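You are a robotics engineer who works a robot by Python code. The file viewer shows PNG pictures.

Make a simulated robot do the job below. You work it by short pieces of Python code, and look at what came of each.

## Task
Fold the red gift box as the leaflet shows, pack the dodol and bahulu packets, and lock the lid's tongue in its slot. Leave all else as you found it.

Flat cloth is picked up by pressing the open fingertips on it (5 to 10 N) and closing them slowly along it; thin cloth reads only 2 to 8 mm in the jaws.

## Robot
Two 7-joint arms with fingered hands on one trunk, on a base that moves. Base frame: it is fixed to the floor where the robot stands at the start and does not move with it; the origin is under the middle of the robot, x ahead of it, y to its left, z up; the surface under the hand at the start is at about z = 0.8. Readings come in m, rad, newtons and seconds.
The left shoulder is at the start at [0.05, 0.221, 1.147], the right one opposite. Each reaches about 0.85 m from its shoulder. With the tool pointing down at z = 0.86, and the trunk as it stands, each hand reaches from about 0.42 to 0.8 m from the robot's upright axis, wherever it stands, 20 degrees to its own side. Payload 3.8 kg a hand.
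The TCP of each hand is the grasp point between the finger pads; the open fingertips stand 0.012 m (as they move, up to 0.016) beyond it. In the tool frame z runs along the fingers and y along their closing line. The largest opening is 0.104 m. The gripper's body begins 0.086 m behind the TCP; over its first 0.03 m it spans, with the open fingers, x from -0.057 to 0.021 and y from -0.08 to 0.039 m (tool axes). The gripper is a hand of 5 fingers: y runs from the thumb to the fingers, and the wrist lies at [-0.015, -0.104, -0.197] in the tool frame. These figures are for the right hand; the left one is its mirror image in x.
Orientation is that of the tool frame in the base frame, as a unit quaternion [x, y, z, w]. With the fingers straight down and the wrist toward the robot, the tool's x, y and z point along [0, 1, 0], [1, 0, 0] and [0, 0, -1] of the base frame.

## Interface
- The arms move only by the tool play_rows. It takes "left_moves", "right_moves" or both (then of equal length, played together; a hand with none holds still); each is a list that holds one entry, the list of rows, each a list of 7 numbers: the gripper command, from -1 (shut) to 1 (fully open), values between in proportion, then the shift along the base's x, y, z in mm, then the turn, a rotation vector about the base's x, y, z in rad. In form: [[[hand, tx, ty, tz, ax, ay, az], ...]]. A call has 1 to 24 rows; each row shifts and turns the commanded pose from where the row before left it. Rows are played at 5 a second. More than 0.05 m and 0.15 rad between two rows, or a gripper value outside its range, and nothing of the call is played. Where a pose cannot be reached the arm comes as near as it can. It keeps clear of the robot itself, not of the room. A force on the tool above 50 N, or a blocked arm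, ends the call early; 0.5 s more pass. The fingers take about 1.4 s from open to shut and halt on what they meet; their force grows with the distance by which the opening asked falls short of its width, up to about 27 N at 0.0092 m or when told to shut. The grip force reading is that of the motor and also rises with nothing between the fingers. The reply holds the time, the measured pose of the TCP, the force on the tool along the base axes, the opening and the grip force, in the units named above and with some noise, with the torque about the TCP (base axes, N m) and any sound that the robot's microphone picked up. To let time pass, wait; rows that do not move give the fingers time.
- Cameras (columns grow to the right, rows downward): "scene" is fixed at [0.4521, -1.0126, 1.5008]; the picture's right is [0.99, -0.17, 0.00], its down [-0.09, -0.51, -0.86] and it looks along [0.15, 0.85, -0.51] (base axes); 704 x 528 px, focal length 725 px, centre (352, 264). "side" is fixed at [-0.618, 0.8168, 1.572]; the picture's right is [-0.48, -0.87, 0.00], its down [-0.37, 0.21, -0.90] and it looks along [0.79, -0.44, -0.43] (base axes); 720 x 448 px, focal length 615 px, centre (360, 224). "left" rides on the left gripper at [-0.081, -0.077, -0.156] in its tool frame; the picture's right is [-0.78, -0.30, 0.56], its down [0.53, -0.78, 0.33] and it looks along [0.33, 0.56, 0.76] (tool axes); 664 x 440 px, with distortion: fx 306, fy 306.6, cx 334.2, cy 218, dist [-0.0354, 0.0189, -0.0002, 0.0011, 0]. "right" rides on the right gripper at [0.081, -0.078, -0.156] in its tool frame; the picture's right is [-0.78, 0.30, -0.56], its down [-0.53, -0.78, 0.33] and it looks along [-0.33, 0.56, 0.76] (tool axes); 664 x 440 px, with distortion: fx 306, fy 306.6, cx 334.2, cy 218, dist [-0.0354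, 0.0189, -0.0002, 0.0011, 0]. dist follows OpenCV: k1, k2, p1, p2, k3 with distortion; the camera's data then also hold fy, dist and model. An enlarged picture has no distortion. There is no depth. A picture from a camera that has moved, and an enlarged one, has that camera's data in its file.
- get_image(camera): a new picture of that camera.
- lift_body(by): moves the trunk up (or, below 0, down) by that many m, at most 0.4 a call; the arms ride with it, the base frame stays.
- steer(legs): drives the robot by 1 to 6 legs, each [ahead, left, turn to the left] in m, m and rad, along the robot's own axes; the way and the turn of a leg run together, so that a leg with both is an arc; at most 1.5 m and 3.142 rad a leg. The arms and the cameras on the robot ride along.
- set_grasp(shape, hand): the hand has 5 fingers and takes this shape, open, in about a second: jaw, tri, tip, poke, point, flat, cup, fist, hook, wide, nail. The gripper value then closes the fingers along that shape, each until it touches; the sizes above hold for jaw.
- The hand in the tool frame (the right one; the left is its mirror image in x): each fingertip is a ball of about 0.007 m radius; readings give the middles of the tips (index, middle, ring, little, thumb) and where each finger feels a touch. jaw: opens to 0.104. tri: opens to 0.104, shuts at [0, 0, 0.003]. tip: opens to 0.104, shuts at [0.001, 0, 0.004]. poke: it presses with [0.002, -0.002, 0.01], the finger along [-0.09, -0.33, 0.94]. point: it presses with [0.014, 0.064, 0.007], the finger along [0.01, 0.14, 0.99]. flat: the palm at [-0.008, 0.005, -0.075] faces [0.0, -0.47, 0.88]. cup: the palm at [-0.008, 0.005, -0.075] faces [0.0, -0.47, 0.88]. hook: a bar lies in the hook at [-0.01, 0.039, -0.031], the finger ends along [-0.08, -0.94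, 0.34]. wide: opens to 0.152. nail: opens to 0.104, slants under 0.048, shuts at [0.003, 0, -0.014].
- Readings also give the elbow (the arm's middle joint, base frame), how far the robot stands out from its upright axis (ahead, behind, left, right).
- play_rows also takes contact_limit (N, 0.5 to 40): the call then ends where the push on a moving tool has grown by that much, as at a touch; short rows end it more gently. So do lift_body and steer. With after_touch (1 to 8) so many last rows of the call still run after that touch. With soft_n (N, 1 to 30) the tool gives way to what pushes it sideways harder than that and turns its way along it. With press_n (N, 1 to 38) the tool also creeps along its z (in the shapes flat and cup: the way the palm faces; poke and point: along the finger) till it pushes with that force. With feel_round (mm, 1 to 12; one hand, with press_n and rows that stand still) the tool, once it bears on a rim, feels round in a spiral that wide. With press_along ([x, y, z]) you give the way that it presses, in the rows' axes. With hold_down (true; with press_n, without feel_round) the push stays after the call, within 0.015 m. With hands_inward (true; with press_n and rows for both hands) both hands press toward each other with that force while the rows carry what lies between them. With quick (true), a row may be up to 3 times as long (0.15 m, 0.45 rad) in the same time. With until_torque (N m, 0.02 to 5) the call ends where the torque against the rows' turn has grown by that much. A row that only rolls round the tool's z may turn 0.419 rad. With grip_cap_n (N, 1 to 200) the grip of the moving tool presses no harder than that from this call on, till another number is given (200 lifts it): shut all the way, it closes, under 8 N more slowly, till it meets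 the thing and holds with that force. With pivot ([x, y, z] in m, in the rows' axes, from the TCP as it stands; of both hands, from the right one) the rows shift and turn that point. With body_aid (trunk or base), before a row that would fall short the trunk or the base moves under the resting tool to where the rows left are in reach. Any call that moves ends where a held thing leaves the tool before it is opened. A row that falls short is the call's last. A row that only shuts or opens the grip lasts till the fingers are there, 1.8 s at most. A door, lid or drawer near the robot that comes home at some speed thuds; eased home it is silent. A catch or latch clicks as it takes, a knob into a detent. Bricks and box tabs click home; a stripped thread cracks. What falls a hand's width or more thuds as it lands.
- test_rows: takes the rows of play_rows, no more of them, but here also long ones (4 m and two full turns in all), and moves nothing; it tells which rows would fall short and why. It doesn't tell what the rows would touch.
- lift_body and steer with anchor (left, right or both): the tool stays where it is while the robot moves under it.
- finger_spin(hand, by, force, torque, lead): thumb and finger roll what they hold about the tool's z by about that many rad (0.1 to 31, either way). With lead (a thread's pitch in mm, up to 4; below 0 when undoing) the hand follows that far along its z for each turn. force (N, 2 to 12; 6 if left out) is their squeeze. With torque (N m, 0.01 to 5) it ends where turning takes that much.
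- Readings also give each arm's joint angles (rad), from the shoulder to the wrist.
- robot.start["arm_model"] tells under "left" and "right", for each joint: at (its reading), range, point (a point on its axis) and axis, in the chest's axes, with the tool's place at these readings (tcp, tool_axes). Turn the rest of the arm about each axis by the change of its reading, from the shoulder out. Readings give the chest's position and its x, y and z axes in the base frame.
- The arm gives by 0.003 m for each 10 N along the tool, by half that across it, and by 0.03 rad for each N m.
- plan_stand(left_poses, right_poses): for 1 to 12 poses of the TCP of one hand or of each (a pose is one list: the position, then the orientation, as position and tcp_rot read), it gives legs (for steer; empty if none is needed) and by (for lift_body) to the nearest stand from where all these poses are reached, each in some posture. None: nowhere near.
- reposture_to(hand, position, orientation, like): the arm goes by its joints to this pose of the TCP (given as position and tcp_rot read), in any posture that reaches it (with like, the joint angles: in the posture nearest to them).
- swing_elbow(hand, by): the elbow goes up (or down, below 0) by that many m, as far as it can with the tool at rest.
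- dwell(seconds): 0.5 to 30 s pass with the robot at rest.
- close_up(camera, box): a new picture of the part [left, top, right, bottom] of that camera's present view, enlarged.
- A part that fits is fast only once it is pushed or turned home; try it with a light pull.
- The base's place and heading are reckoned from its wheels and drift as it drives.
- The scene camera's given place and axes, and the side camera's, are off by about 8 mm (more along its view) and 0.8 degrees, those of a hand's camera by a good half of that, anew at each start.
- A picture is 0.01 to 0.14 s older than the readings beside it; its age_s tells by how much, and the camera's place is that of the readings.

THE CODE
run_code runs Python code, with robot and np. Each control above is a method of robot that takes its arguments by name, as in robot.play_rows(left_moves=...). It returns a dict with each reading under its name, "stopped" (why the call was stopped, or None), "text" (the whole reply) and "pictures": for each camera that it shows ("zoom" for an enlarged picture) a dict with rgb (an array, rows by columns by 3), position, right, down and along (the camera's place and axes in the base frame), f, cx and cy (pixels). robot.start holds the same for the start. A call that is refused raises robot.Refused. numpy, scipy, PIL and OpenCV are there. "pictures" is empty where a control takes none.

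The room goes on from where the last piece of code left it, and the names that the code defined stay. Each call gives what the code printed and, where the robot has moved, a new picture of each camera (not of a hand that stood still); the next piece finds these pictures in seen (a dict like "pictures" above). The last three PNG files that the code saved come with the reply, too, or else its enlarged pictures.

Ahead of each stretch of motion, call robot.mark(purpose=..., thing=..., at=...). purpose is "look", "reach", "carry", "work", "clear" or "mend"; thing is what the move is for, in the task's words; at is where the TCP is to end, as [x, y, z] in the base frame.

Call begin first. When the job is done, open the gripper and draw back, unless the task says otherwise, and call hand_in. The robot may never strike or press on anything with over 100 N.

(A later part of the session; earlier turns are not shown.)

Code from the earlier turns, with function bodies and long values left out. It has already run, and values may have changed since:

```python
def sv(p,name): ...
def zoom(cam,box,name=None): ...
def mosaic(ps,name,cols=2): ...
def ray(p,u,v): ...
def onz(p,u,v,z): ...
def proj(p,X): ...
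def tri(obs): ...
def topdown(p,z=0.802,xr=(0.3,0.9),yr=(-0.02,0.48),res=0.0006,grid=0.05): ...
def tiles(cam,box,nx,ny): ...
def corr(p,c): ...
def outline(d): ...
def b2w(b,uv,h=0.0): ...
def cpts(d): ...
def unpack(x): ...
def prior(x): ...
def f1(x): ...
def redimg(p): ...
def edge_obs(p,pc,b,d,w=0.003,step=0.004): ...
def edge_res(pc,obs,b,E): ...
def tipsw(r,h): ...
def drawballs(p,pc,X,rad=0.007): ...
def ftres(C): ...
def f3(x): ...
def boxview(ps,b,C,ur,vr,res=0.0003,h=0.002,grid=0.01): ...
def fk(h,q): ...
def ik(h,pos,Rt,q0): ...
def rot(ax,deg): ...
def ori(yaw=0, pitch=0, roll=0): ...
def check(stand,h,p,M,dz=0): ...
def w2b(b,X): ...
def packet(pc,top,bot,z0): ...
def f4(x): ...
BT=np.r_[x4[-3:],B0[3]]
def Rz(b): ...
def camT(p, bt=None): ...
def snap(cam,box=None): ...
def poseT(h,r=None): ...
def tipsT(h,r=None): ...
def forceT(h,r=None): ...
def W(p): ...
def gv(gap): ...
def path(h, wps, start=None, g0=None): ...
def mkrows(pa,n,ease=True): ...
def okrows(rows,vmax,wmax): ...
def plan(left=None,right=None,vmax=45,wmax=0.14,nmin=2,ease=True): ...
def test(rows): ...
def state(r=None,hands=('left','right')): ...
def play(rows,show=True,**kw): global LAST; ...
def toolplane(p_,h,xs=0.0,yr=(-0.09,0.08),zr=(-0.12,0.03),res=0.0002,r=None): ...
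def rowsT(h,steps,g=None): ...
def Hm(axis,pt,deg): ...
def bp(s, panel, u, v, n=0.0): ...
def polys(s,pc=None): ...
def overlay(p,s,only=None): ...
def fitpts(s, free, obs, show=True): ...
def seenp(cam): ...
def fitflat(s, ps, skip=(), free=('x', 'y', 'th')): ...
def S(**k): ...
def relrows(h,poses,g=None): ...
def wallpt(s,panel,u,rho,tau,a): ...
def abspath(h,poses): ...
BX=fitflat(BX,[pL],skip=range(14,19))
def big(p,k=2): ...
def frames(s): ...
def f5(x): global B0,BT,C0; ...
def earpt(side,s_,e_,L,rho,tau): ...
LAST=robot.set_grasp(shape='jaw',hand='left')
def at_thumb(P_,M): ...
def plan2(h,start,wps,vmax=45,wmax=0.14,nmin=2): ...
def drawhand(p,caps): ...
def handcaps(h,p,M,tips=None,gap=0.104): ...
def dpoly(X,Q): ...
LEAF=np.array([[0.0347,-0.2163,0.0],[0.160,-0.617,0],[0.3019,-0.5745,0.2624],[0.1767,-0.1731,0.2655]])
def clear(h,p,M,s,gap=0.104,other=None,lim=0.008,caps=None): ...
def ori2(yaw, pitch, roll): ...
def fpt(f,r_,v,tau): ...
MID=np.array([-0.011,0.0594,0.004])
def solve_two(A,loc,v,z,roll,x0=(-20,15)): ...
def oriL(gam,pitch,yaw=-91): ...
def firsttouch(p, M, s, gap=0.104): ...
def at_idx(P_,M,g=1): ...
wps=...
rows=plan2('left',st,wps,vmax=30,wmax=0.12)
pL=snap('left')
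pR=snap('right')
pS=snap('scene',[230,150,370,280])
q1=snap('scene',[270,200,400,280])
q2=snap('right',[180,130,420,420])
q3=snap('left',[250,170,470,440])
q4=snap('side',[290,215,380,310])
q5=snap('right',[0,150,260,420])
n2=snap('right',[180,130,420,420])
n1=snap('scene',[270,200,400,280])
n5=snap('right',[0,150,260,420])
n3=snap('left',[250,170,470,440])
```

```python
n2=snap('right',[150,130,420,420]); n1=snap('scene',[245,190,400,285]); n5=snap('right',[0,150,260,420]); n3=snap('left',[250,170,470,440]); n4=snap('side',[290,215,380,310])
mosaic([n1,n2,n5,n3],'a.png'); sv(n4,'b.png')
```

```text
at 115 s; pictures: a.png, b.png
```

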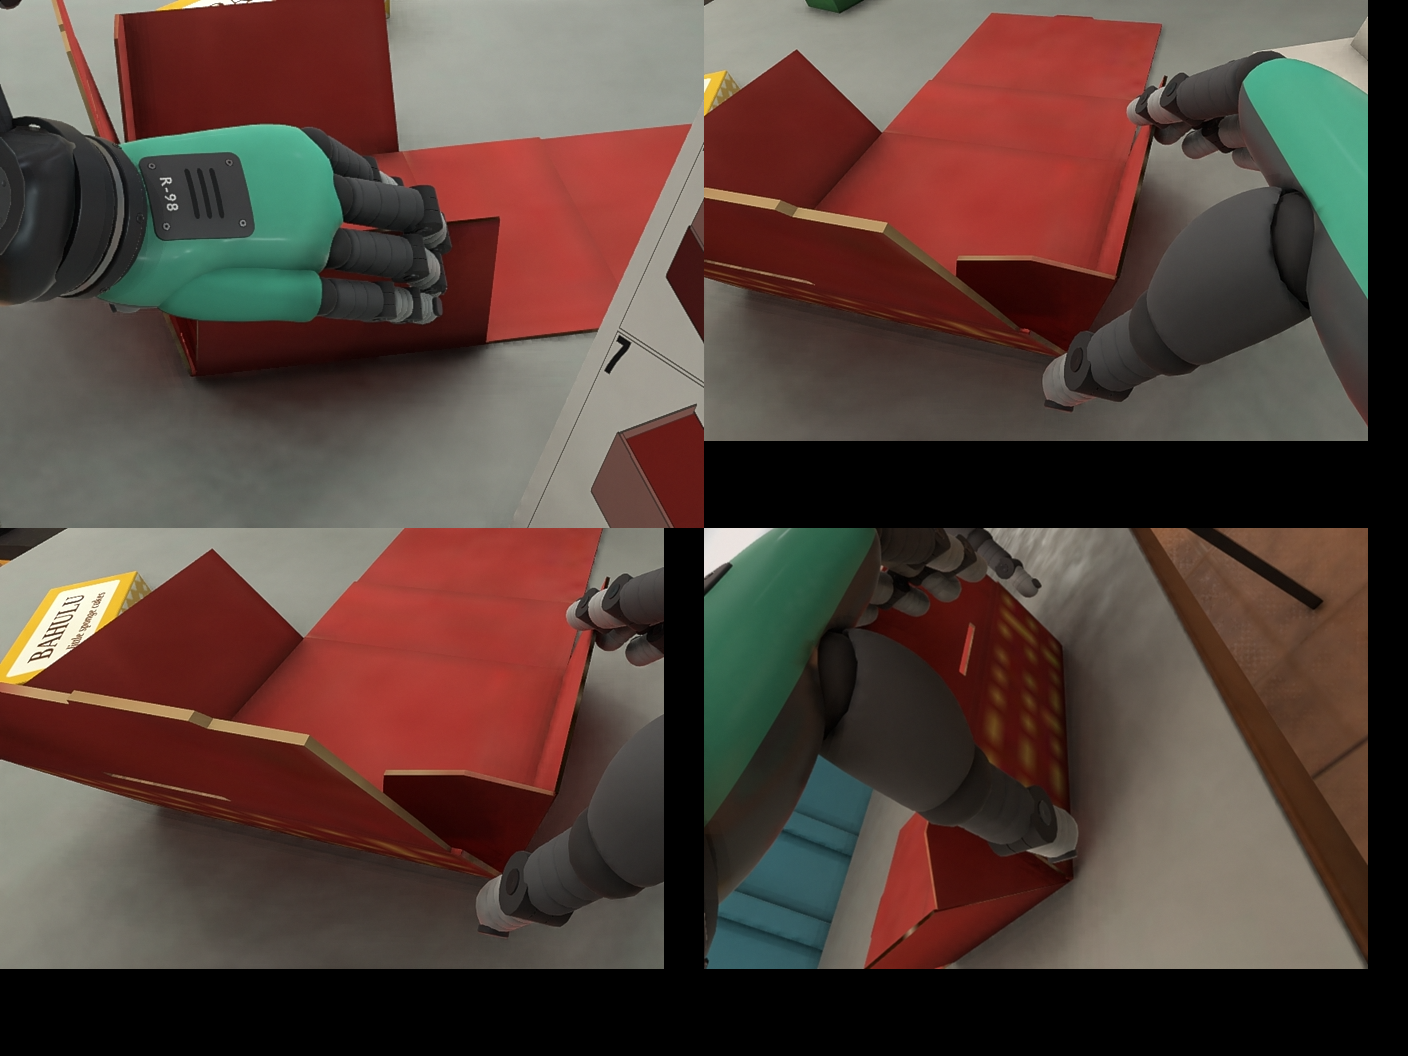

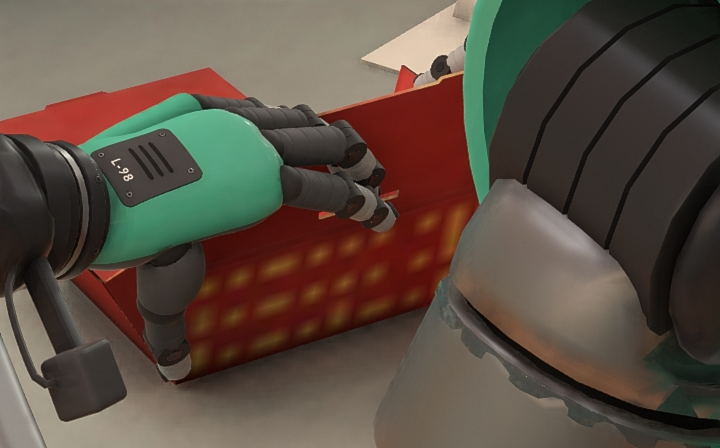

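```python
ob=[(n1,'sR',62.5,-166.2,499,218),(n1,'back',64,-90.6,486,341),(n1,'back',130,90.6,539,138),(n1,'front',-62.5,-91.5,193,375),
(n2,'lid',250,87.6,288,14),(n2,'lid',250,-87.6,458,24),(n2,'sL',62.5,166.2,93,50),(n2,'sL',62.5,90.5,179,131),(n2,'inner',-217.2,-85.5,180,231),(n2,'eR',-114.9,-152.9,253,261),(n2,'eR',-90,-164.8,327,260),(n2,'sR',-60,-166.2,411,278),(n2,'front',-138,-91.5,321,330),
(n5,'sL',62.5,166.2,212,21),(n5,'inner',-217.2,-85.5,305,216),(n5,'inner',-219.5,-39,70,169),
(n3,'front',-62.5,91.5,369,349),(n3,'front',-62.5,-91.5,358,113),(n3,'sL',-60,166.2,231,381),(n4,'front',-62.5,91.5,174,383)]
LAST0=LAST
t=fitpts(S(f1=70,sR=70,f2=2,f3=2),['x','y','th','sR','sL','eR','f1','f2'],ob)
BX=t; BX['eL']=80
mosaic([overlay(n1,BX),overlay(n2,BX),overlay(n5,BX),overlay(n3,BX)],'a.png')
```

```text
{'x': 0.0261, 'y': 0.0297, 'th': -6.0618, 'sR': 70.6593, 'sL': 61.8849, 'eR': 82.4648, 'f1': 73.5901, 'f2': 0.3217} res mm [-0.2  1.7  0.7 -0.4 -0.3 -0.5  0.3  0.5  0.2 -0.7  0.   0.   0.3 -0.
  0.8  1.3 -1.1 -0.4 -0.4 -0.2 -0.2  0.1 -0.4 -1.1  0.1  0.   0.6  0.2
 -0.9 -0.5 -0.1 -0.1  0.2 -1.6  0.6  1.9  1.1  0.1  0.6  1.9]
at 115 s; pictures: a.png
```

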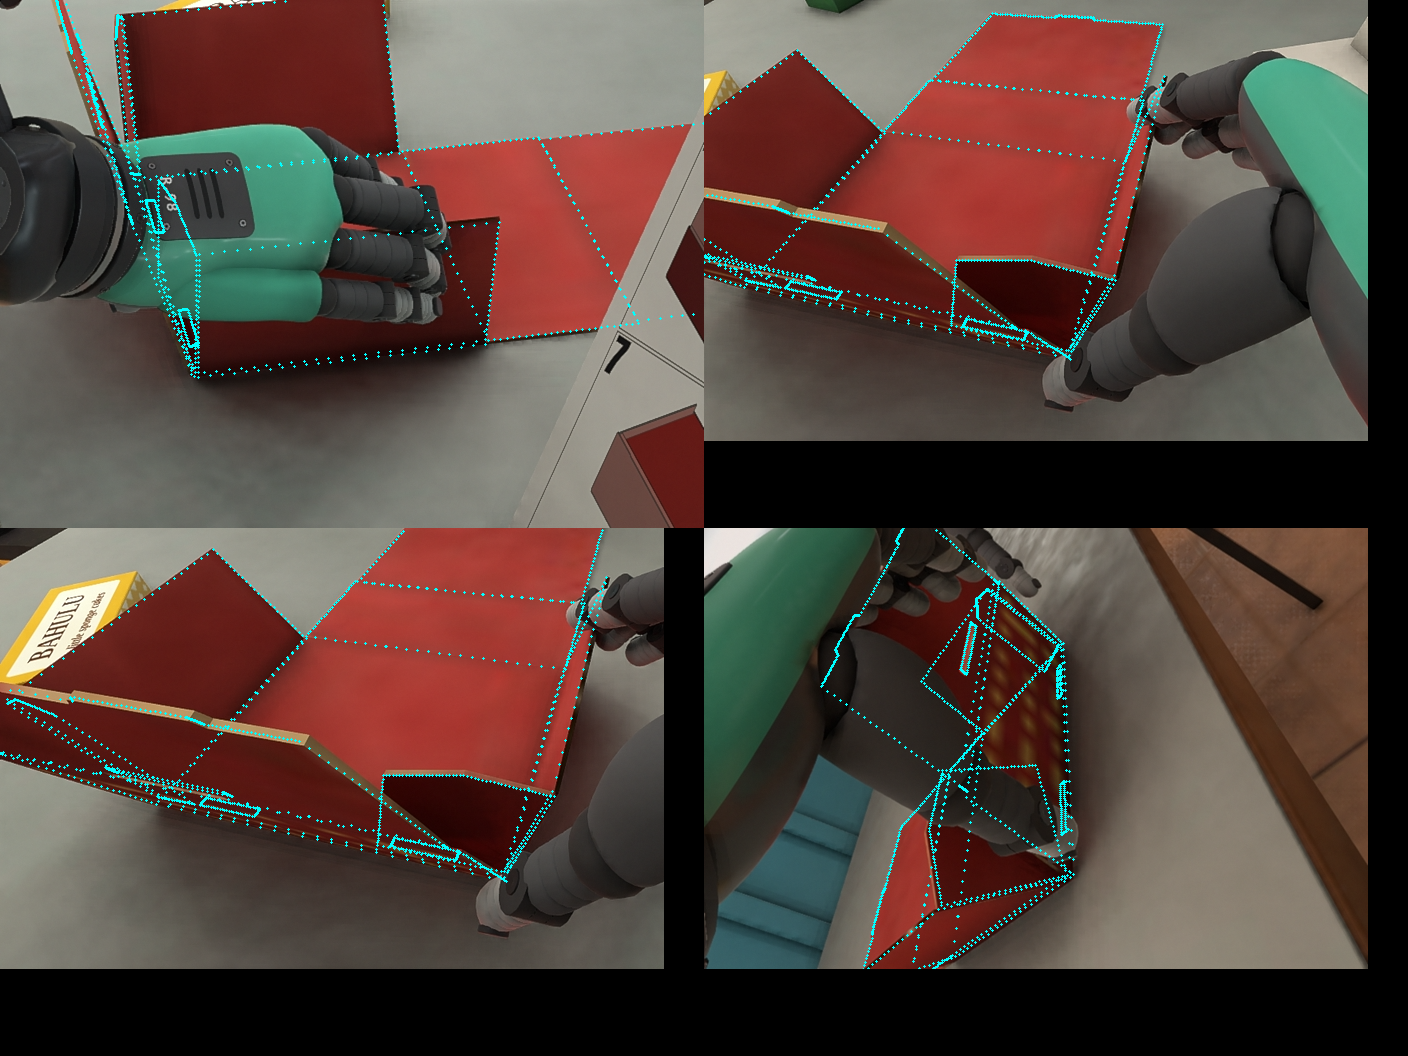

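```python
LAST=robot.dwell(seconds=0.5); state()
print(clear('left',*poseT('left'),BX,lim=0.006)); print(clear('right',*poseT('right'),BX,lim=0.006))
```

```text
t 117.5 stopped None
  left tcp [-0.1049  0.1173  0.0887] y [-0.19 -0.85  0.5 ] z [ 0.29 -0.53 -0.8 ] F [ 0.3 -0.1 -0.8] gap 0.0944 grip 0.2 q [0.284, 0.475, -0.037, 1.89, 1.651, -1.442, -1.45]
     index [-0.1208  0.0672  0.1136] thumb [-0.0935  0.1666  0.0583]
  right tcp [-0.0166 -0.0745  0.0625] y [ 0.96 -0.2   0.2 ] z [ 0.28  0.62 -0.73] F [-0.  -0.2  1. ] gap 0.0988 grip 0.1 q [0.269, 0.552, -0.426, 2.059, 0.36, -0.815, 1.073]
     index [ 0.041  -0.0798  0.0762] thumb [-0.0725 -0.0614  0.0491]
   ['left_mean force: [-0.11, -0.12, -0.16]', 'right_mean force: [0.35, -0.11, -0.14]']
{'little0/inner': 2}
{'middle0/sR': -1, 'index0/sR': 1}
at 118 s; pictures: scene, right, side
```

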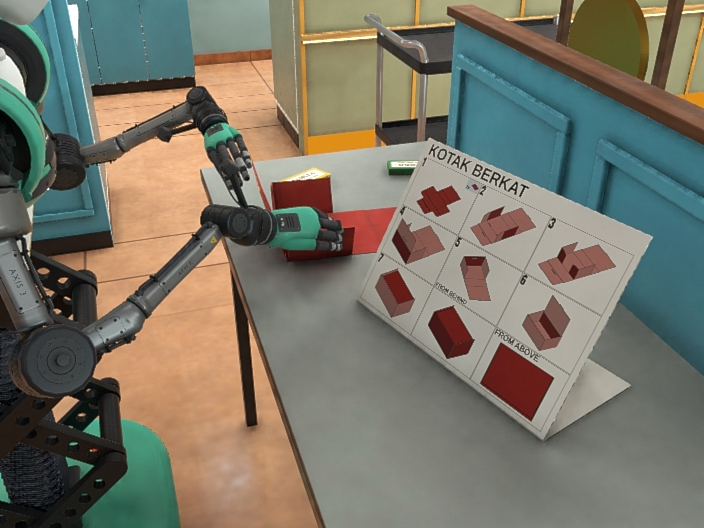

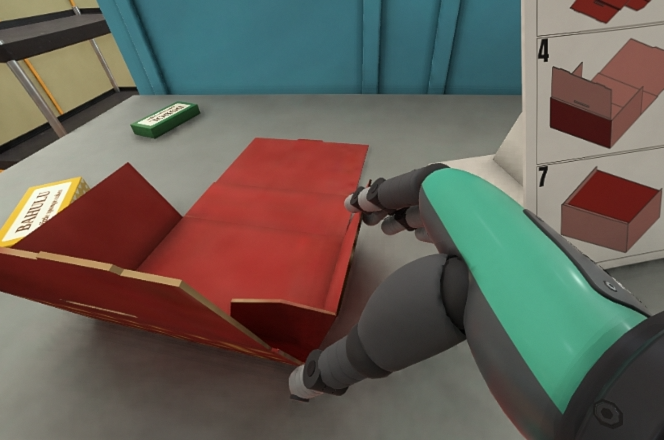

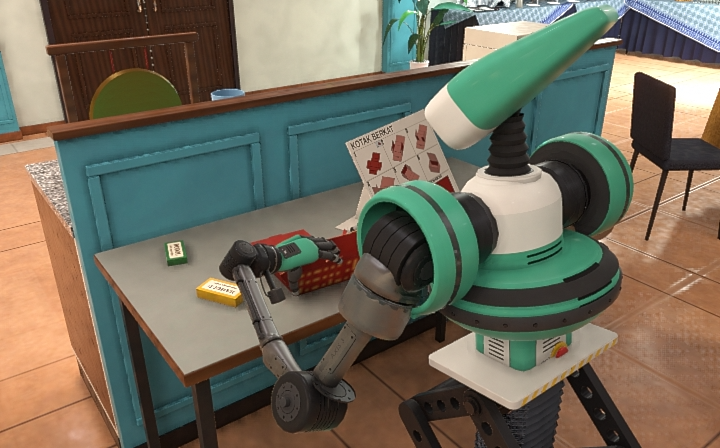

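```python
def Bf(p,s=None):
    s=s or BX; return rot('z',s['th'])@np.array(p,float)+[s['x'],s['y'],0]
def Rb(s=None): return rot('z',(s or BX)['th'])
def Binv(p,s=None):
    s=s or BX; return rot('z',-s['th'])@(np.array(p,float)-[s['x'],s['y'],0])
CL=handcaps('left',*poseT('left'))
def at_mid(P_,M): return (Bf(P_)-Rb()@M@MID,Rb()@M,1)
print(Binv(tipsT('right')[1]),Binv(tipsT('right')[4]))
MhR=rot('y',3)@ori(90,-4)
wps=[at_mid((0.030,-0.112,0.088),ori2(8,14,34)),at_mid((0.040,-0.085,0.094),ori2(42,13,18)),at_mid((0.050,-0.052,0.078),ori2(74,8,4)),at_mid((0.054,-0.040,0.045),rot('y',2)@ori(88,0)),at_mid((0.054,-0.038,0.015),MhR)]
pa=path('right',wps)
for s_ in np.linspace(0,pa[0][-1],22)[1:]:
    p=pa[1](s_); M=pa[2](s_).as_matrix(); c=clear('right',p,M,BX,other=CL,lim=0.01)
    if c: print(Binv(p+M@MID).round(3),c)
rows=plan(right=wps,vmax=24,wmax=0.13); test(rows)
for pt in(-10,-14,-18,-22):
    p,M,_=at_mid((0.054,-0.038,0.009),rot('y',3)@ori(90,pt)); print(pt,clear('right',p,M,S(sR=90,f1=90,f2=45,f3=45,eR=90),lim=0.012))
```

```text
[ 0.0277 -0.1193  0.0646] [-0.0884 -0.101   0.0491]
[ 0.029 -0.117  0.074] {'middle0/sR': -5, 'index0/sR': 10}
[ 0.03  -0.115  0.083] {'middle0/sR': 3, 'ring0/sR': 8}
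[ 0.03  -0.112  0.088] {'ring0/sR': 8, 'middle0/sR': 9}
[ 0.031 -0.108  0.09 ] {'ring0/sR': 8}
[ 0.032 -0.105  0.092] {'ring0/sR': 8}
[ 0.034 -0.101  0.093] {'ring0/sR': 9}
[ 0.054 -0.038  0.015] {'middle0/floor': 6, 'thumb2/sR': 6, 'middle0/table': 8, 'index0/floor': 9, 'middle0/back': 10, 'ring0/back': 10, 'thumb1/sR': 10}
16 rows: every row is in reach
right fingertips at the last pose, as now bent (base frame): [[0.636, 0.214, 0.818], [0.653, 0.215, 0.817], [0.669, 0.216, 0.82], [0.685, 0.215, 0.838], [0.647, 0.097, 0.828]]
-10 {'middle0/floor': 1, 'index0/floor': 3, 'ring0/back': 3, 'middle0/table': 3, 'middle0/back': 5, 'index0/table': 5, 'ring0/table': 5, 'ring0/floor': 6, 'index1/inner': 9}
-14 {'middle0/floor': 1, 'index0/floor': 3, 'ring0/back': 3, 'middle0/table': 3, 'ring0/floor': 5, 'middle0/back': 5, 'index0/table': 5, 'ring0/table': 5, 'index1/inner': 9}
-18 {'middle0/floor': 1, 'index0/floor': 3, 'ring0/back': 3, 'middle0/table': 3, 'ring0/floor': 5, 'middle0/back': 5, 'index0/table': 5, 'ring0/table': 5, 'index1/inner': 9}
-22 {'middle0/floor': 0, 'middle0/table': 2, 'index0/floor': 3, 'ring0/back': 3, 'ring0/floor': 5, 'middle0/back': 5, 'index0/table': 5, 'ring0/table': 5, 'index1/inner': 9}
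at 120 s; pictures: scene, side
```

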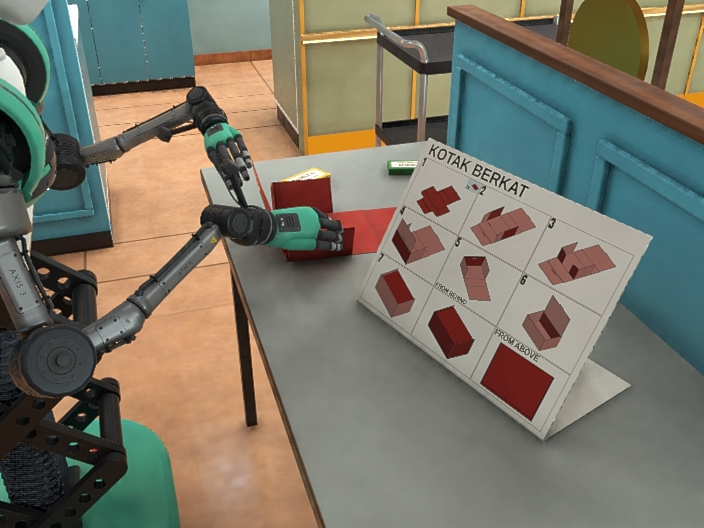

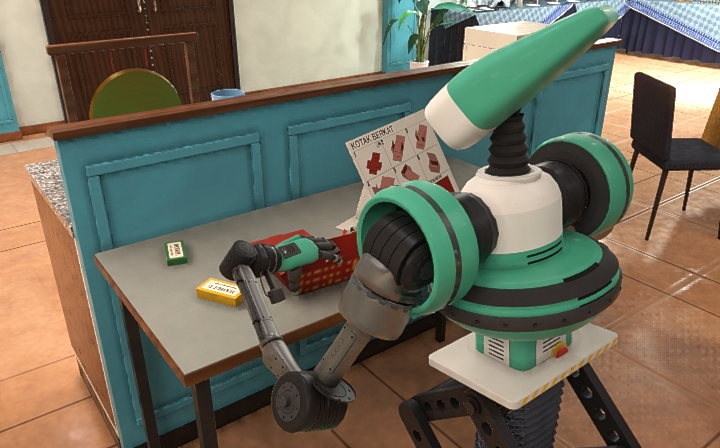

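```python
wps=[at_mid((0.029,-0.122,0.078),ori2(-2,13,40)),at_mid((0.030,-0.112,0.090),ori2(10,14,33)),at_mid((0.040,-0.085,0.094),ori2(42,13,18)),at_mid((0.050,-0.052,0.078),ori2(74,8,4)),at_mid((0.054,-0.040,0.045),rot('y',2)@ori(88,0)),at_mid((0.054,-0.038,0.014),MhR)]
robot.mark(purpose='mend',thing='hold the floor of the red gift box down',at=W(wps[-1][0]))
play(plan(right=wps,vmax=24,wmax=0.13))
play(rowsT('right',[(0,0,-4),(0,0,0),(0,0,0),(0,0,0)]),press_n=12,hold_down=True)
pR=snap('right'); pS=snap('scene',[245,190,400,285]); mosaic([overlay(pR,BX),overlay(pS,BX)],'a.png')
```

```text
t 124.2 stopped None
  left tcp [-0.1049  0.1173  0.0886] y [-0.19 -0.85  0.5 ] z [ 0.29 -0.53 -0.8 ] F [-1.5  0.  -0.5] gap 0.0944 grip 0.0 q [0.284, 0.475, -0.037, 1.89, 1.651, -1.442, -1.45]
     index [-0.1208  0.0672  0.1135] thumb [-0.0935  0.1666  0.0582]
  right tcp [ 0.0578 -0.0725  0.023 ] y [ 0.11  0.99 -0.07] z [-0.06 -0.07 -1.  ] F [ 0.5  1.  -0.8] gap 0.0988 grip 0.0 q [1.234, 0.267, -0.911, 0.85, 1.414, -1.375, -1.077]
     index [ 0.0577 -0.0134  0.016 ] thumb [ 0.0515 -0.1311  0.0252]
   ["right joints allow a turn about the tool's z of: [2.793, -0.175]"]
t 125.3 stopped None
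  left tcp [-0.1061  0.117   0.0894] y [-0.19 -0.85  0.5 ] z [ 0.28 -0.53 -0.8 ] F [-0.1 -0.4 -0.5] gap 0.0944 grip 0.0 q [0.283, 0.475, -0.035, 1.892, 1.651, -1.442, -1.45]
     index [-0.122   0.067   0.1143] thumb [-0.0946  0.1663  0.059 ]
  right tcp [ 0.0577 -0.0705  0.0155] y [ 0.11  0.99 -0.05] z [-0.05 -0.04 -1.  ] F [-0.7 -2.5 12.6] gap 0.0981 grip 0.0 q [1.215, 0.267, -0.899, 0.843, 1.421, -1.353, -1.103]
     index [ 0.0577 -0.0112  0.0098] thumb [ 0.0513 -0.129   0.0163]
   ['left_mean force: [0.22, 0.06, -0.42]', 'right_mean force: [0.47, -1.66, 10.4]', 'right_still pressing with: 12', 'right_touch: [-, [-0.0154, 0.0602, 0.0108], -, -, -]', "right joints allow a turn about the tool's z of: [2.793, -0.175]"]
at 126 s; pictures: scene, right, side, a.png
```

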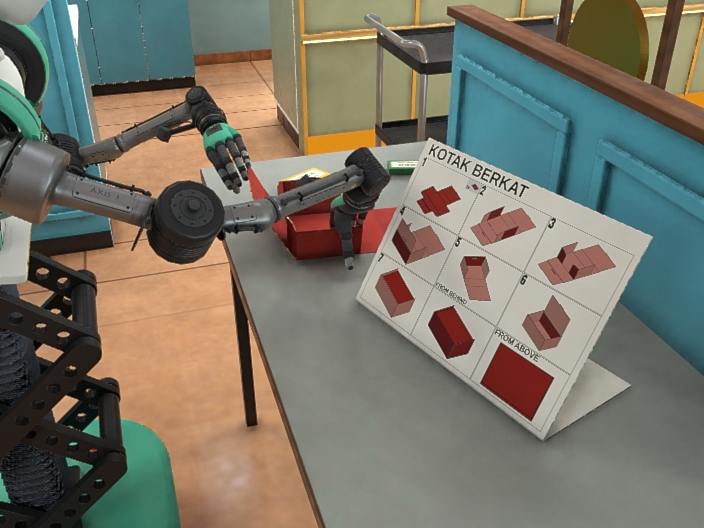

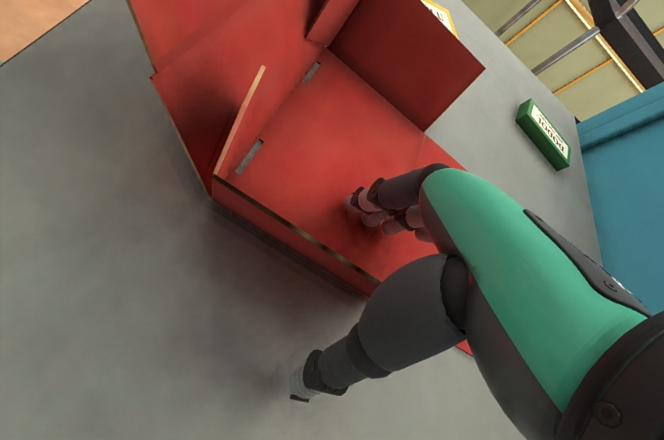

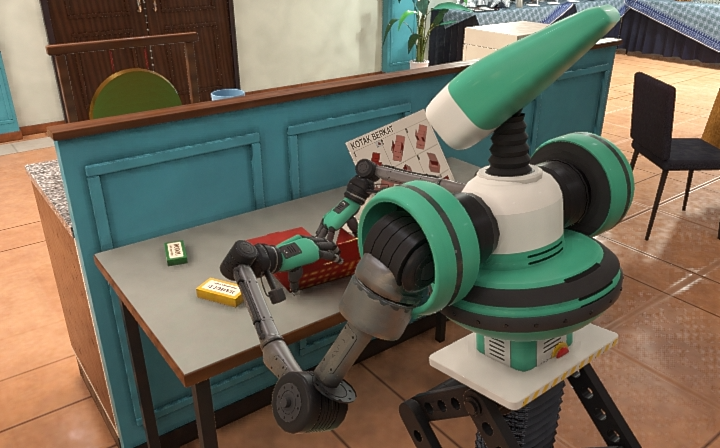

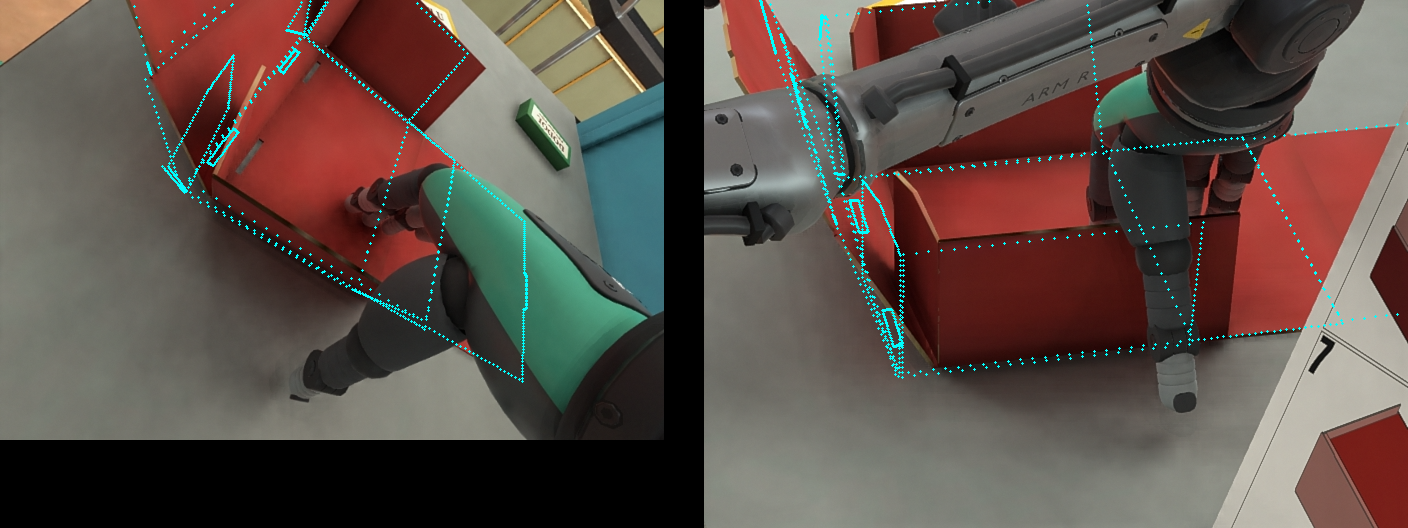

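```python
q1=snap('right',[130,0,500,230]); sv(q1,'b.png')
ob=[(pR,'sL',62.5,166.2,485,68),(pR,'sL',62.5,90.5,424,132),(pR,'sR',-60,-166.2,213,178),(pR,'eR',-114.9,-152.9,260,66),(pR,'front',-138,-91.5,150,78),(pR,'floor',-56,-36,264,142),(pR,'floor',-56,67.5,320,64),
(pS,'sR',-60,-166.2,235,241),(pS,'sR',62.5,-166.2,535,215),(pS,'front',-62.5,-91.5,234,366),(pS,'back',64,-90.6,526,335),(pS,'eR',-114.9,-152.9,191,174),(pS,'inner',-217.2,-85.5,31,88)]
BX=fitpts(S(x=0.043,f1=60,sR=75,eR=72),['x','y','th','sR','sL','eR','f1','f2'],ob); BX['eL']=74
print(Binv(tipsT('right')[0]),Binv(tipsT('right')[1]),clear('left',*poseT('left'),BX,lim=0.01))
mosaic([overlay(q1,BX),overlay(pS,BX)],'a.png')
```

```text
{'x': 0.0451, 'y': 0.0316, 'th': -7.2354, 'sR': 71.1542, 'sL': 64.4374, 'eR': 76.8626, 'f1': 57.4307, 'f2': 5.0995} res mm [-0.3  0.4 -1.7  0.7  0.6  0.8  1.5  0.9 -0.6  1.1  0.5  0.4  0.1  0.7
  0.9  0.7  0.3 -0.5 -1.  -0.5 -0.5 -1.  -2.2 -0.6 -1.2 -2.3]
[ 0.0179 -0.0409  0.0098] [ 0.0354 -0.0419  0.0087] {'ring0/inner': -2, 'little0/inner': 6}
at 128 s; pictures: b.png, a.png
```

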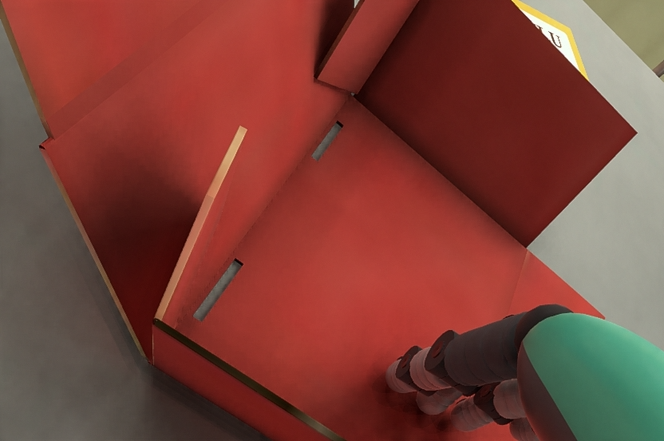

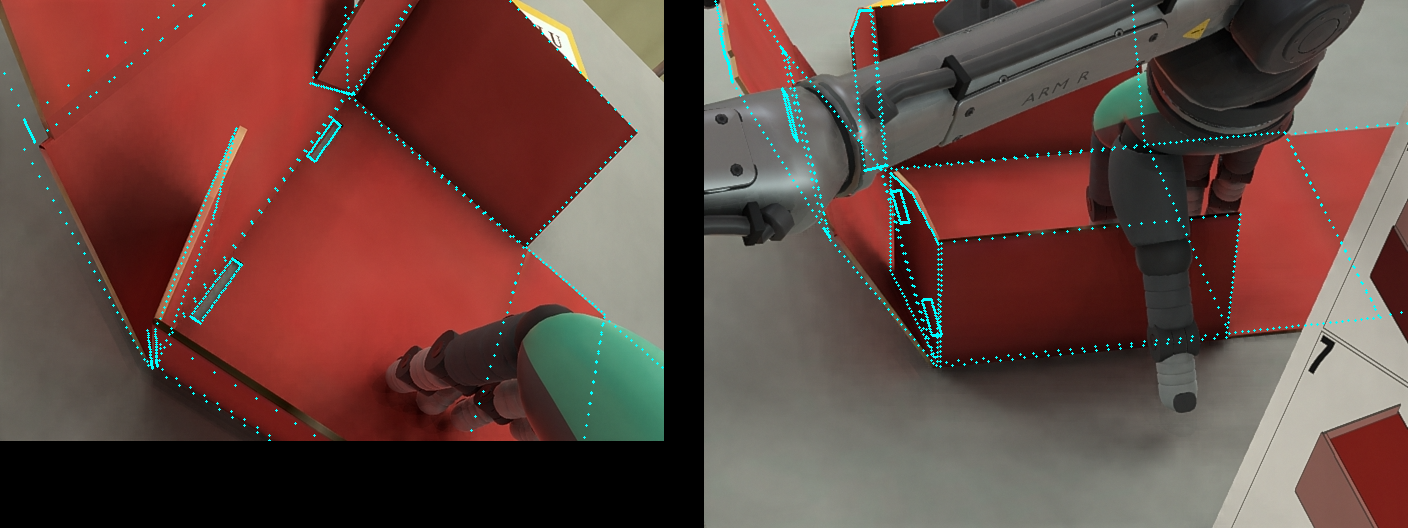

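```python
def leafdist(h,p,M,gap=0.104):
    cs=handcaps(h,p,M,gap=gap); X=np.array([c[1] for c in cs]); dd=dpoly(X,LEAF)-np.array([c[2] for c in cs]); return cs[int(dd.argmin())][0],round(dd.min()*1000)
print('now',leafdist('right',*poseT('right')))
for pt in(-4,-9,-13):
    for gap in(0.104,0.07,0.06,0.05):
        k=(0.104-gap)/2; M=Rb()@rot('y',2)@ori(90,pt); p=Bf((0.054,-0.036,0.009))-M@(MID-[0,k,0])
        c=clear('right',p,M,S(sR=90,f1=90,f2=45,f3=45,eR=90),gap=gap,lim=0.03); c0=clear('right',p,M,S(sR=90,f1=90,f2=10,f3=10,eR=90),gap=gap,lim=0.04)
        print(pt,gap,leafdist('right',p,M,gap),{a:b for a,b in c.items() if 'sR' in a and 'thumb' in a or 'inner' in a and b<12},{a:b for a,b in c0.items() if 'cam' in a})
```

```text
now ('wrist', 33)
-4 0.104 ('wrist', 23) {'index1/inner': 8, 'thumb2/sR': 19, 'thumb3/sR': 19} {}
-4 0.07 ('wrist', 29) {'thumb2/sR': 1, 'thumb3/sR': 2, 'index1/inner': 7, 'thumb1/sR': 8, 'thumb0/sR': 16} {}
-4 0.06 ('wrist', 32) {'thumb2/sR': -5, 'thumb3/sR': -2, 'thumb1/sR': 1, 'index1/inner': 7, 'thumb0/sR': 7} {}
-4 0.05 ('wrist', 35) {'thumb2/sR': -11, 'thumb1/sR': -7, 'thumb3/sR': -4, 'thumb0/sR': -1, 'index1/inner': 8} {}
-9 0.104 ('wrist', 34) {'index1/inner': 8, 'thumb2/sR': 17, 'thumb3/sR': 17, 'thumb1/sR': 27} {}
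-9 0.07 ('wrist', 42) {'thumb2/sR': -2, 'thumb1/sR': 3, 'thumb3/sR': 3, 'index1/inner': 8, 'thumb0/sR': 14} {}
-9 0.06 ('wrist', 45) {'thumb2/sR': -8, 'thumb1/sR': -5, 'thumb3/sR': 2, 'thumb0/sR': 5, 'index1/inner': 9} {}
-9 0.05 ('wrist', 48) {'thumb1/sR': -11, 'thumb2/sR': -11, 'thumb0/sR': -4, 'thumb3/sR': 2, 'index1/inner': 10} {}
-13 0.104 ('wrist', 45) {'index1/inner': 8, 'thumb2/sR': 16, 'thumb3/sR': 17, 'thumb1/sR': 23} {}
-13 0.07 ('wrist', 54) {'thumb2/sR': -3, 'thumb1/sR': -2, 'thumb3/sR': 7, 'index1/inner': 9, 'thumb0/sR': 11} {}
-13 0.06 ('wrist', 57) {'thumb1/sR': -9, 'thumb2/sR': -9, 'thumb0/sR': 2, 'thumb3/sR': 6, 'index1/inner': 10} {}
-13 0.05 ('wrist', 61) {'thumb1/sR': -10, 'thumb2/sR': -7, 'thumb0/sR': -6, 'thumb3/sR': 8, 'index1/inner': 10} {'cam/inner': 39}
at 128 s; pictures: none, as the robot has not moved
```

```python
Mh=Rb()@rot('y',2)@ori(90,-7)
st=(np.array([0.0578,-0.0725,0.0115]),Rb(dict(th=-6.06))@MhR)
pm=Bf((0.053,-0.037,0.0135))-Mh@MID
robot.mark(purpose='mend',thing='hold the floor of the red gift box down',at=W(pm))
play(plan2('right',st,[(st[0]+[0.001,0,0.011],st[1],1),(pm+[-0.002,0,0.002],Mh,1),(pm,Mh,1)],vmax=12,wmax=0.06))
play(rowsT('right',[(0,0,-5),(0,0,0),(0,0,0),(0,0,0)]),press_n=12,hold_down=True)
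q1=snap('right',[130,0,500,230]); pS=snap('scene',[245,190,400,285]); mosaic([overlay(q1,BX),overlay(pS,BX)],'a.png')
print(Binv(tipsT('right')[0]),Binv(tipsT('right')[1]))
```

```text
t 128.8 stopped None
  left tcp [-0.1051  0.1181  0.0898] y [-0.19 -0.85  0.5 ] z [ 0.28 -0.53 -0.8 ] F [ 0.6 -0.4  0. ] gap 0.0944 grip 0.1 q [0.284, 0.475, -0.035, 1.894, 1.651, -1.442, -1.449]
     index [-0.121   0.0681  0.1148] thumb [-0.0937  0.1673  0.0593]
  right tcp [ 0.0751 -0.0681  0.0228] y [ 0.12  0.98 -0.13] z [-0.05 -0.12 -0.99] F [-0.5 -0.4  0.3] gap 0.0985 grip 0.0 q [1.299, 0.185, -0.93, 0.702, 1.37, -1.367, -1.105]
     index [ 0.0759 -0.0095  0.0126] thumb [ 0.0679 -0.1264  0.0281]
   ["right joints allow a turn about the tool's z of: [2.618, -0.175]"]
t 130.2 stopped None
  left tcp [-0.1064  0.1173  0.0906] y [-0.19 -0.85  0.5 ] z [ 0.28 -0.53 -0.8 ] F [ 0.2 -0.   0.2] gap 0.0944 grip 0.0 q [0.283, 0.475, -0.035, 1.892, 1.651, -1.442, -1.45]
     index [-0.1224  0.0672  0.1155] thumb [-0.0948  0.1665  0.0602]
  right tcp [ 0.0751 -0.0684  0.018 ] y [ 0.12  0.99 -0.1 ] z [-0.03 -0.09 -1.  ] F [-1.  -1.7 13.2] gap 0.0985 grip 0.1 q [1.278, 0.19, -0.915, 0.707, 1.377, -1.344, -1.127]
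     index [ 0.0761 -0.0096  0.0095] thumb [ 0.0679 -0.1268  0.0215]
   ['left_mean force: [-0.01, 0.07, -0.01]', 'right_mean force: [-0.98, -1.14, 12.74]', 'right_still pressing with: 12', 'right_touch: [-, [-0.0139, 0.0607, 0.0112], -, -, -]', "right joints allow a turn about the tool's z of: [2.618, 0.0]"]
[ 0.036  -0.0369  0.0095] [ 0.053  -0.0384  0.0082]
at 130 s; pictures: scene, right, side, a.png
```

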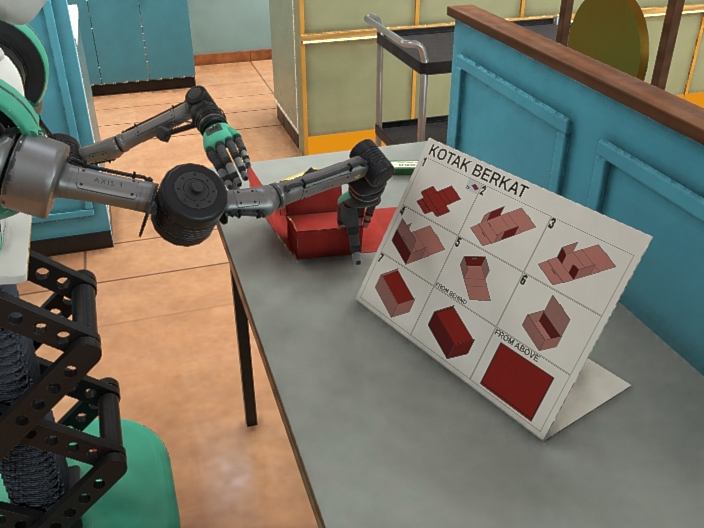

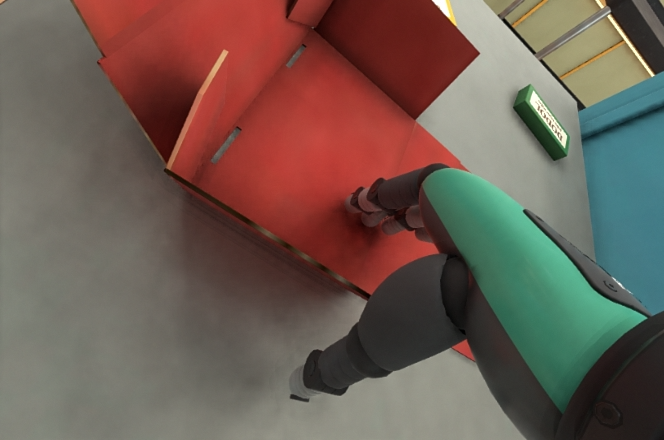

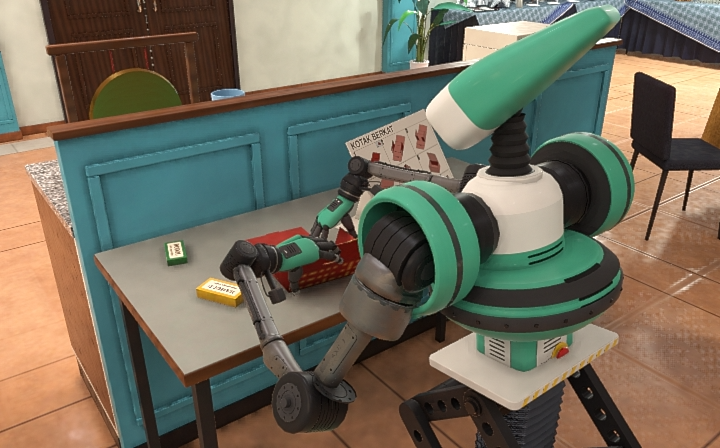

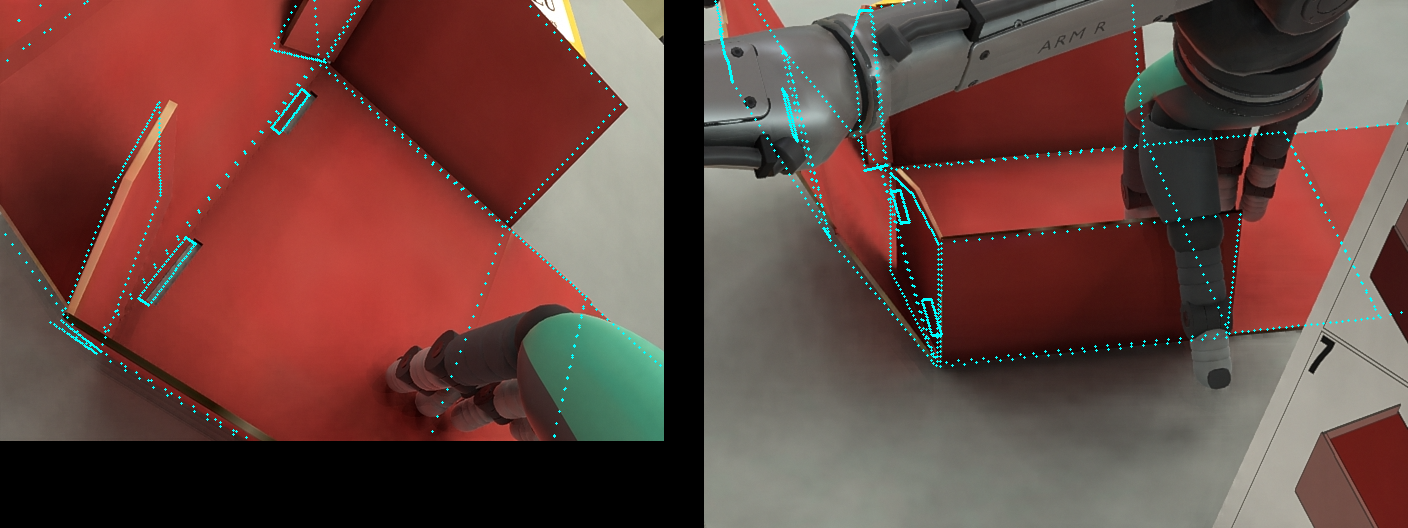

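```python
BX.update(x=0.046,f1=59,f2=2,f3=2)
yv=poseT('right')[1][:,1].copy(); yv[2]=0; yv/=np.linalg.norm(yv)
robot.mark(purpose='work',thing='right side wall of the red gift box',at=W(poseT('right')[0]+yv*0.015))
n=6; rows=[]
for i in range(n): rows.append([gv(0.104-0.030*(i+1)/n),*map(float,Rz(BT)@yv*15/n),0,0,0])
rows+=[[gv(0.074),0,0,0,0,0,0]]*2
play({'right':rows},press_n=12,hold_down=True)
print(LAST['right_fingertips']); print(Binv(tipsT('right')[0]),Binv(tipsT('right')[1]),Binv(tipsT('right')[4]))
q1=snap('right',[100,0,520,300]); pS=snap('scene',[245,190,400,285]); t=S(sR=88,eR=87); mosaic([overlay(q1,t),overlay(pS,t)],'a.png')
```

```text
t 132.7 stopped None
  left tcp [-0.106   0.1172  0.0905] y [-0.19 -0.85  0.5 ] z [ 0.28 -0.53 -0.8 ] F [-0.1  0.1  0.1] gap 0.0944 grip 0.0 q [0.283, 0.475, -0.035, 1.892, 1.651, -1.442, -1.45]
     index [-0.122   0.0672  0.1154] thumb [-0.0944  0.1665  0.0601]
  right tcp [ 0.0765 -0.0547  0.0155] y [ 0.12  0.99 -0.11] z [-0.04 -0.11 -0.99] F [-1.5 -3.7 10.8] gap 0.0729 grip 0.1 q [1.297, 0.141, -0.923, 0.651, 1.361, -1.335, -1.124]
     index [ 0.0776 -0.0019  0.0066] thumb [ 0.0705 -0.0991  0.0173]
   ['left_mean force: [-0.19, -0.19, 0.37]', 'right_mean force: [-0.17, -4.54, 11.08]', 'right_still pressing with: 12', 'right_touch: [-, [-0.0139, 0.0407, 0.0092], -, -, -]', "right joints allow a turn about the tool's z of: [2.618, 0.0]"]
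[[0.0054, 0.0532, 0.0032], [-0.011, 0.0423, 0.0019], [-0.0284, 0.0438, 0.0001], [-0.0426, 0.0459, -0.0135], [0.0004, -0.0447, 0.0031]]
[ 0.0355 -0.0292  0.0066] [ 0.052  -0.0399  0.0087] [ 0.0407 -0.1265  0.0173]
at 133 s; pictures: scene, right, side, a.png
```

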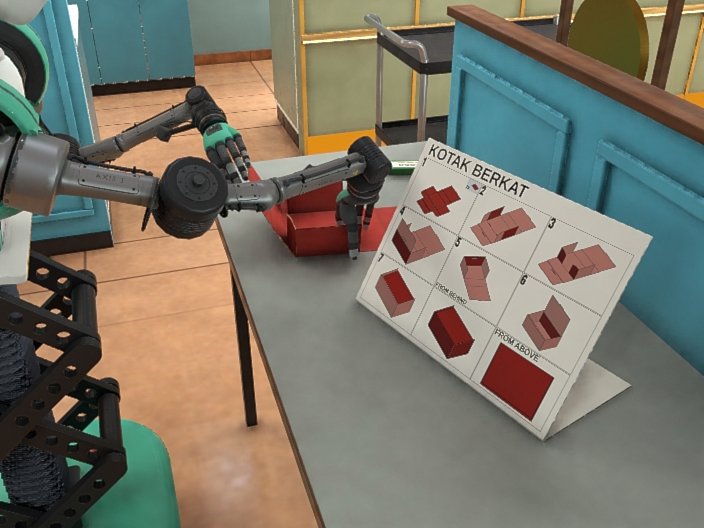

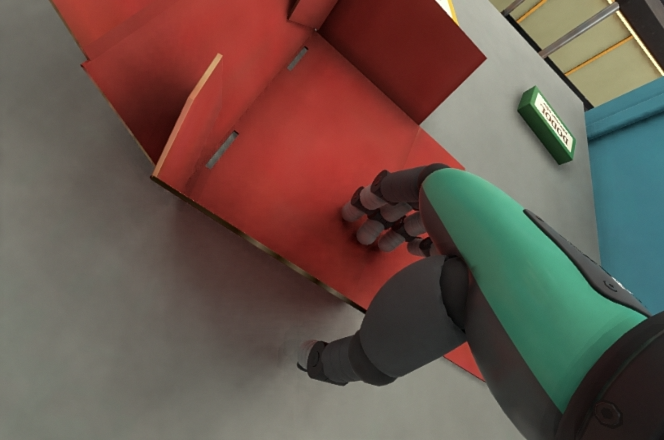

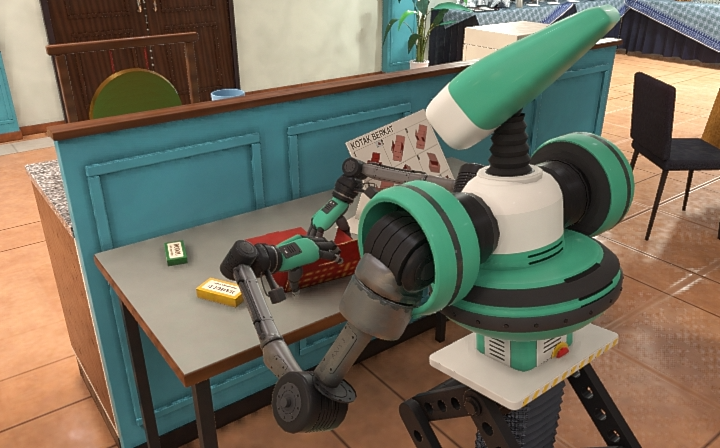

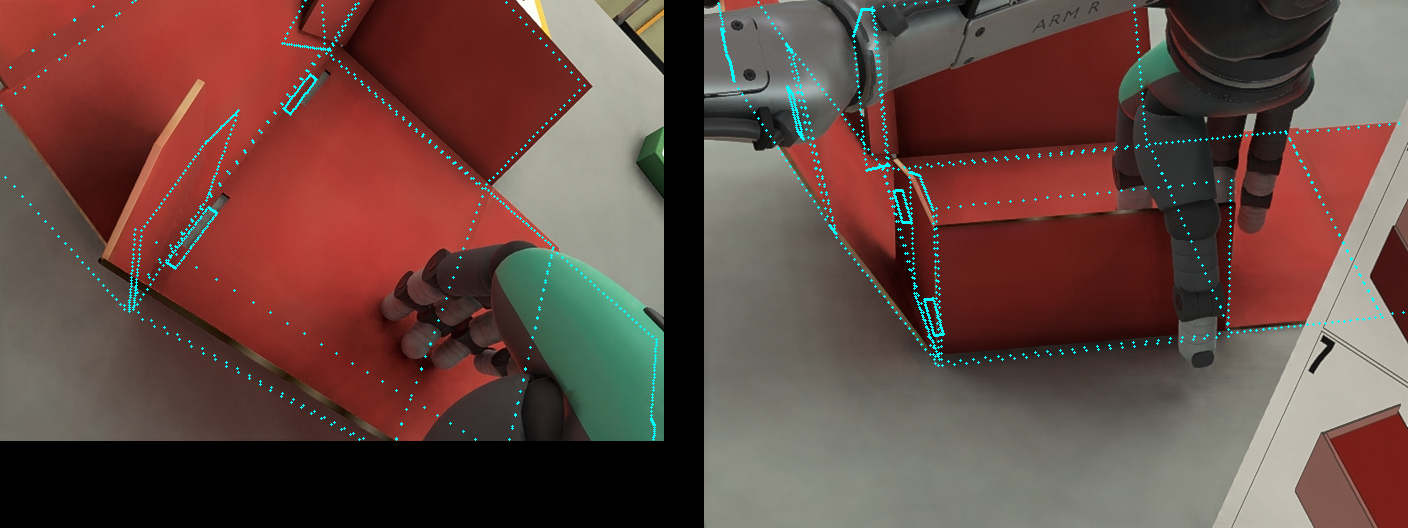

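```python
ob=[(q1,'sL',62.5,166.2,592,87),(q1,'sL',62.5,90.5,494,182),(q1,'sR',-60,-166.2,99,261),(q1,'eR',-114.9,-152.9,197,79),(q1,'floor',-56,-36,230,197),(q1,'floor',-56,67.5,331,72),(q1,'front',-138,-91.5,0,80),
(pS,'sR',-60,-166.2,232,226),(pS,'front',-62.5,-91.5,234,354),(pS,'back',64,-90.6,526,327),(pS,'eR',-114.9,-152.9,190,159)]
BX=fitpts(S(y=0.038),['x','y','th','sR','sL','eR','f1'],ob)
print(clear('right',*poseT('right'),BX,gap=0.074,lim=0.012)); print(Binv(tipsT('right')[0]),Binv(tipsT('right')[1]),Binv(tipsT('right')[4]))
q2=snap('right',[270,220,480,400]); cr=handcaps('right',*poseT('right'),gap=0.074)
mosaic([overlay(q1,BX),overlay(pS,BX),q2,drawhand(pS,cr)],'a.png')
```

```text
{'x': 0.0498, 'y': 0.0411, 'th': -9.1662, 'sR': 70.3856, 'sL': 64.4245, 'eR': 77.2781, 'f1': 56.4178} res mm [ 0.5 -0.9 -2.   2.   1.3 -0.   1.1  0.4  1.3 -0.5  0.5  0.7 -0.8  3.1
  0.1  1.9 -2.3 -1.5 -1.8 -1.5 -1.4 -0.1]
{'thumb2/sR': -9, 'thumb1/sR': -5, 'middle0/floor': -2, 'index0/floor': 0, 'middle0/table': 0, 'ring0/back': 1, 'ring0/floor': 2, 'thumb3/sR': 2, 'index0/table': 2, 'ring0/table': 3, 'middle0/back': 7, 'thumb0/table': 11}
[ 0.0343 -0.038   0.0066] [ 0.0511 -0.0481  0.0087] [ 0.0427 -0.1351  0.0173]
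at 135 s; pictures: a.png
```

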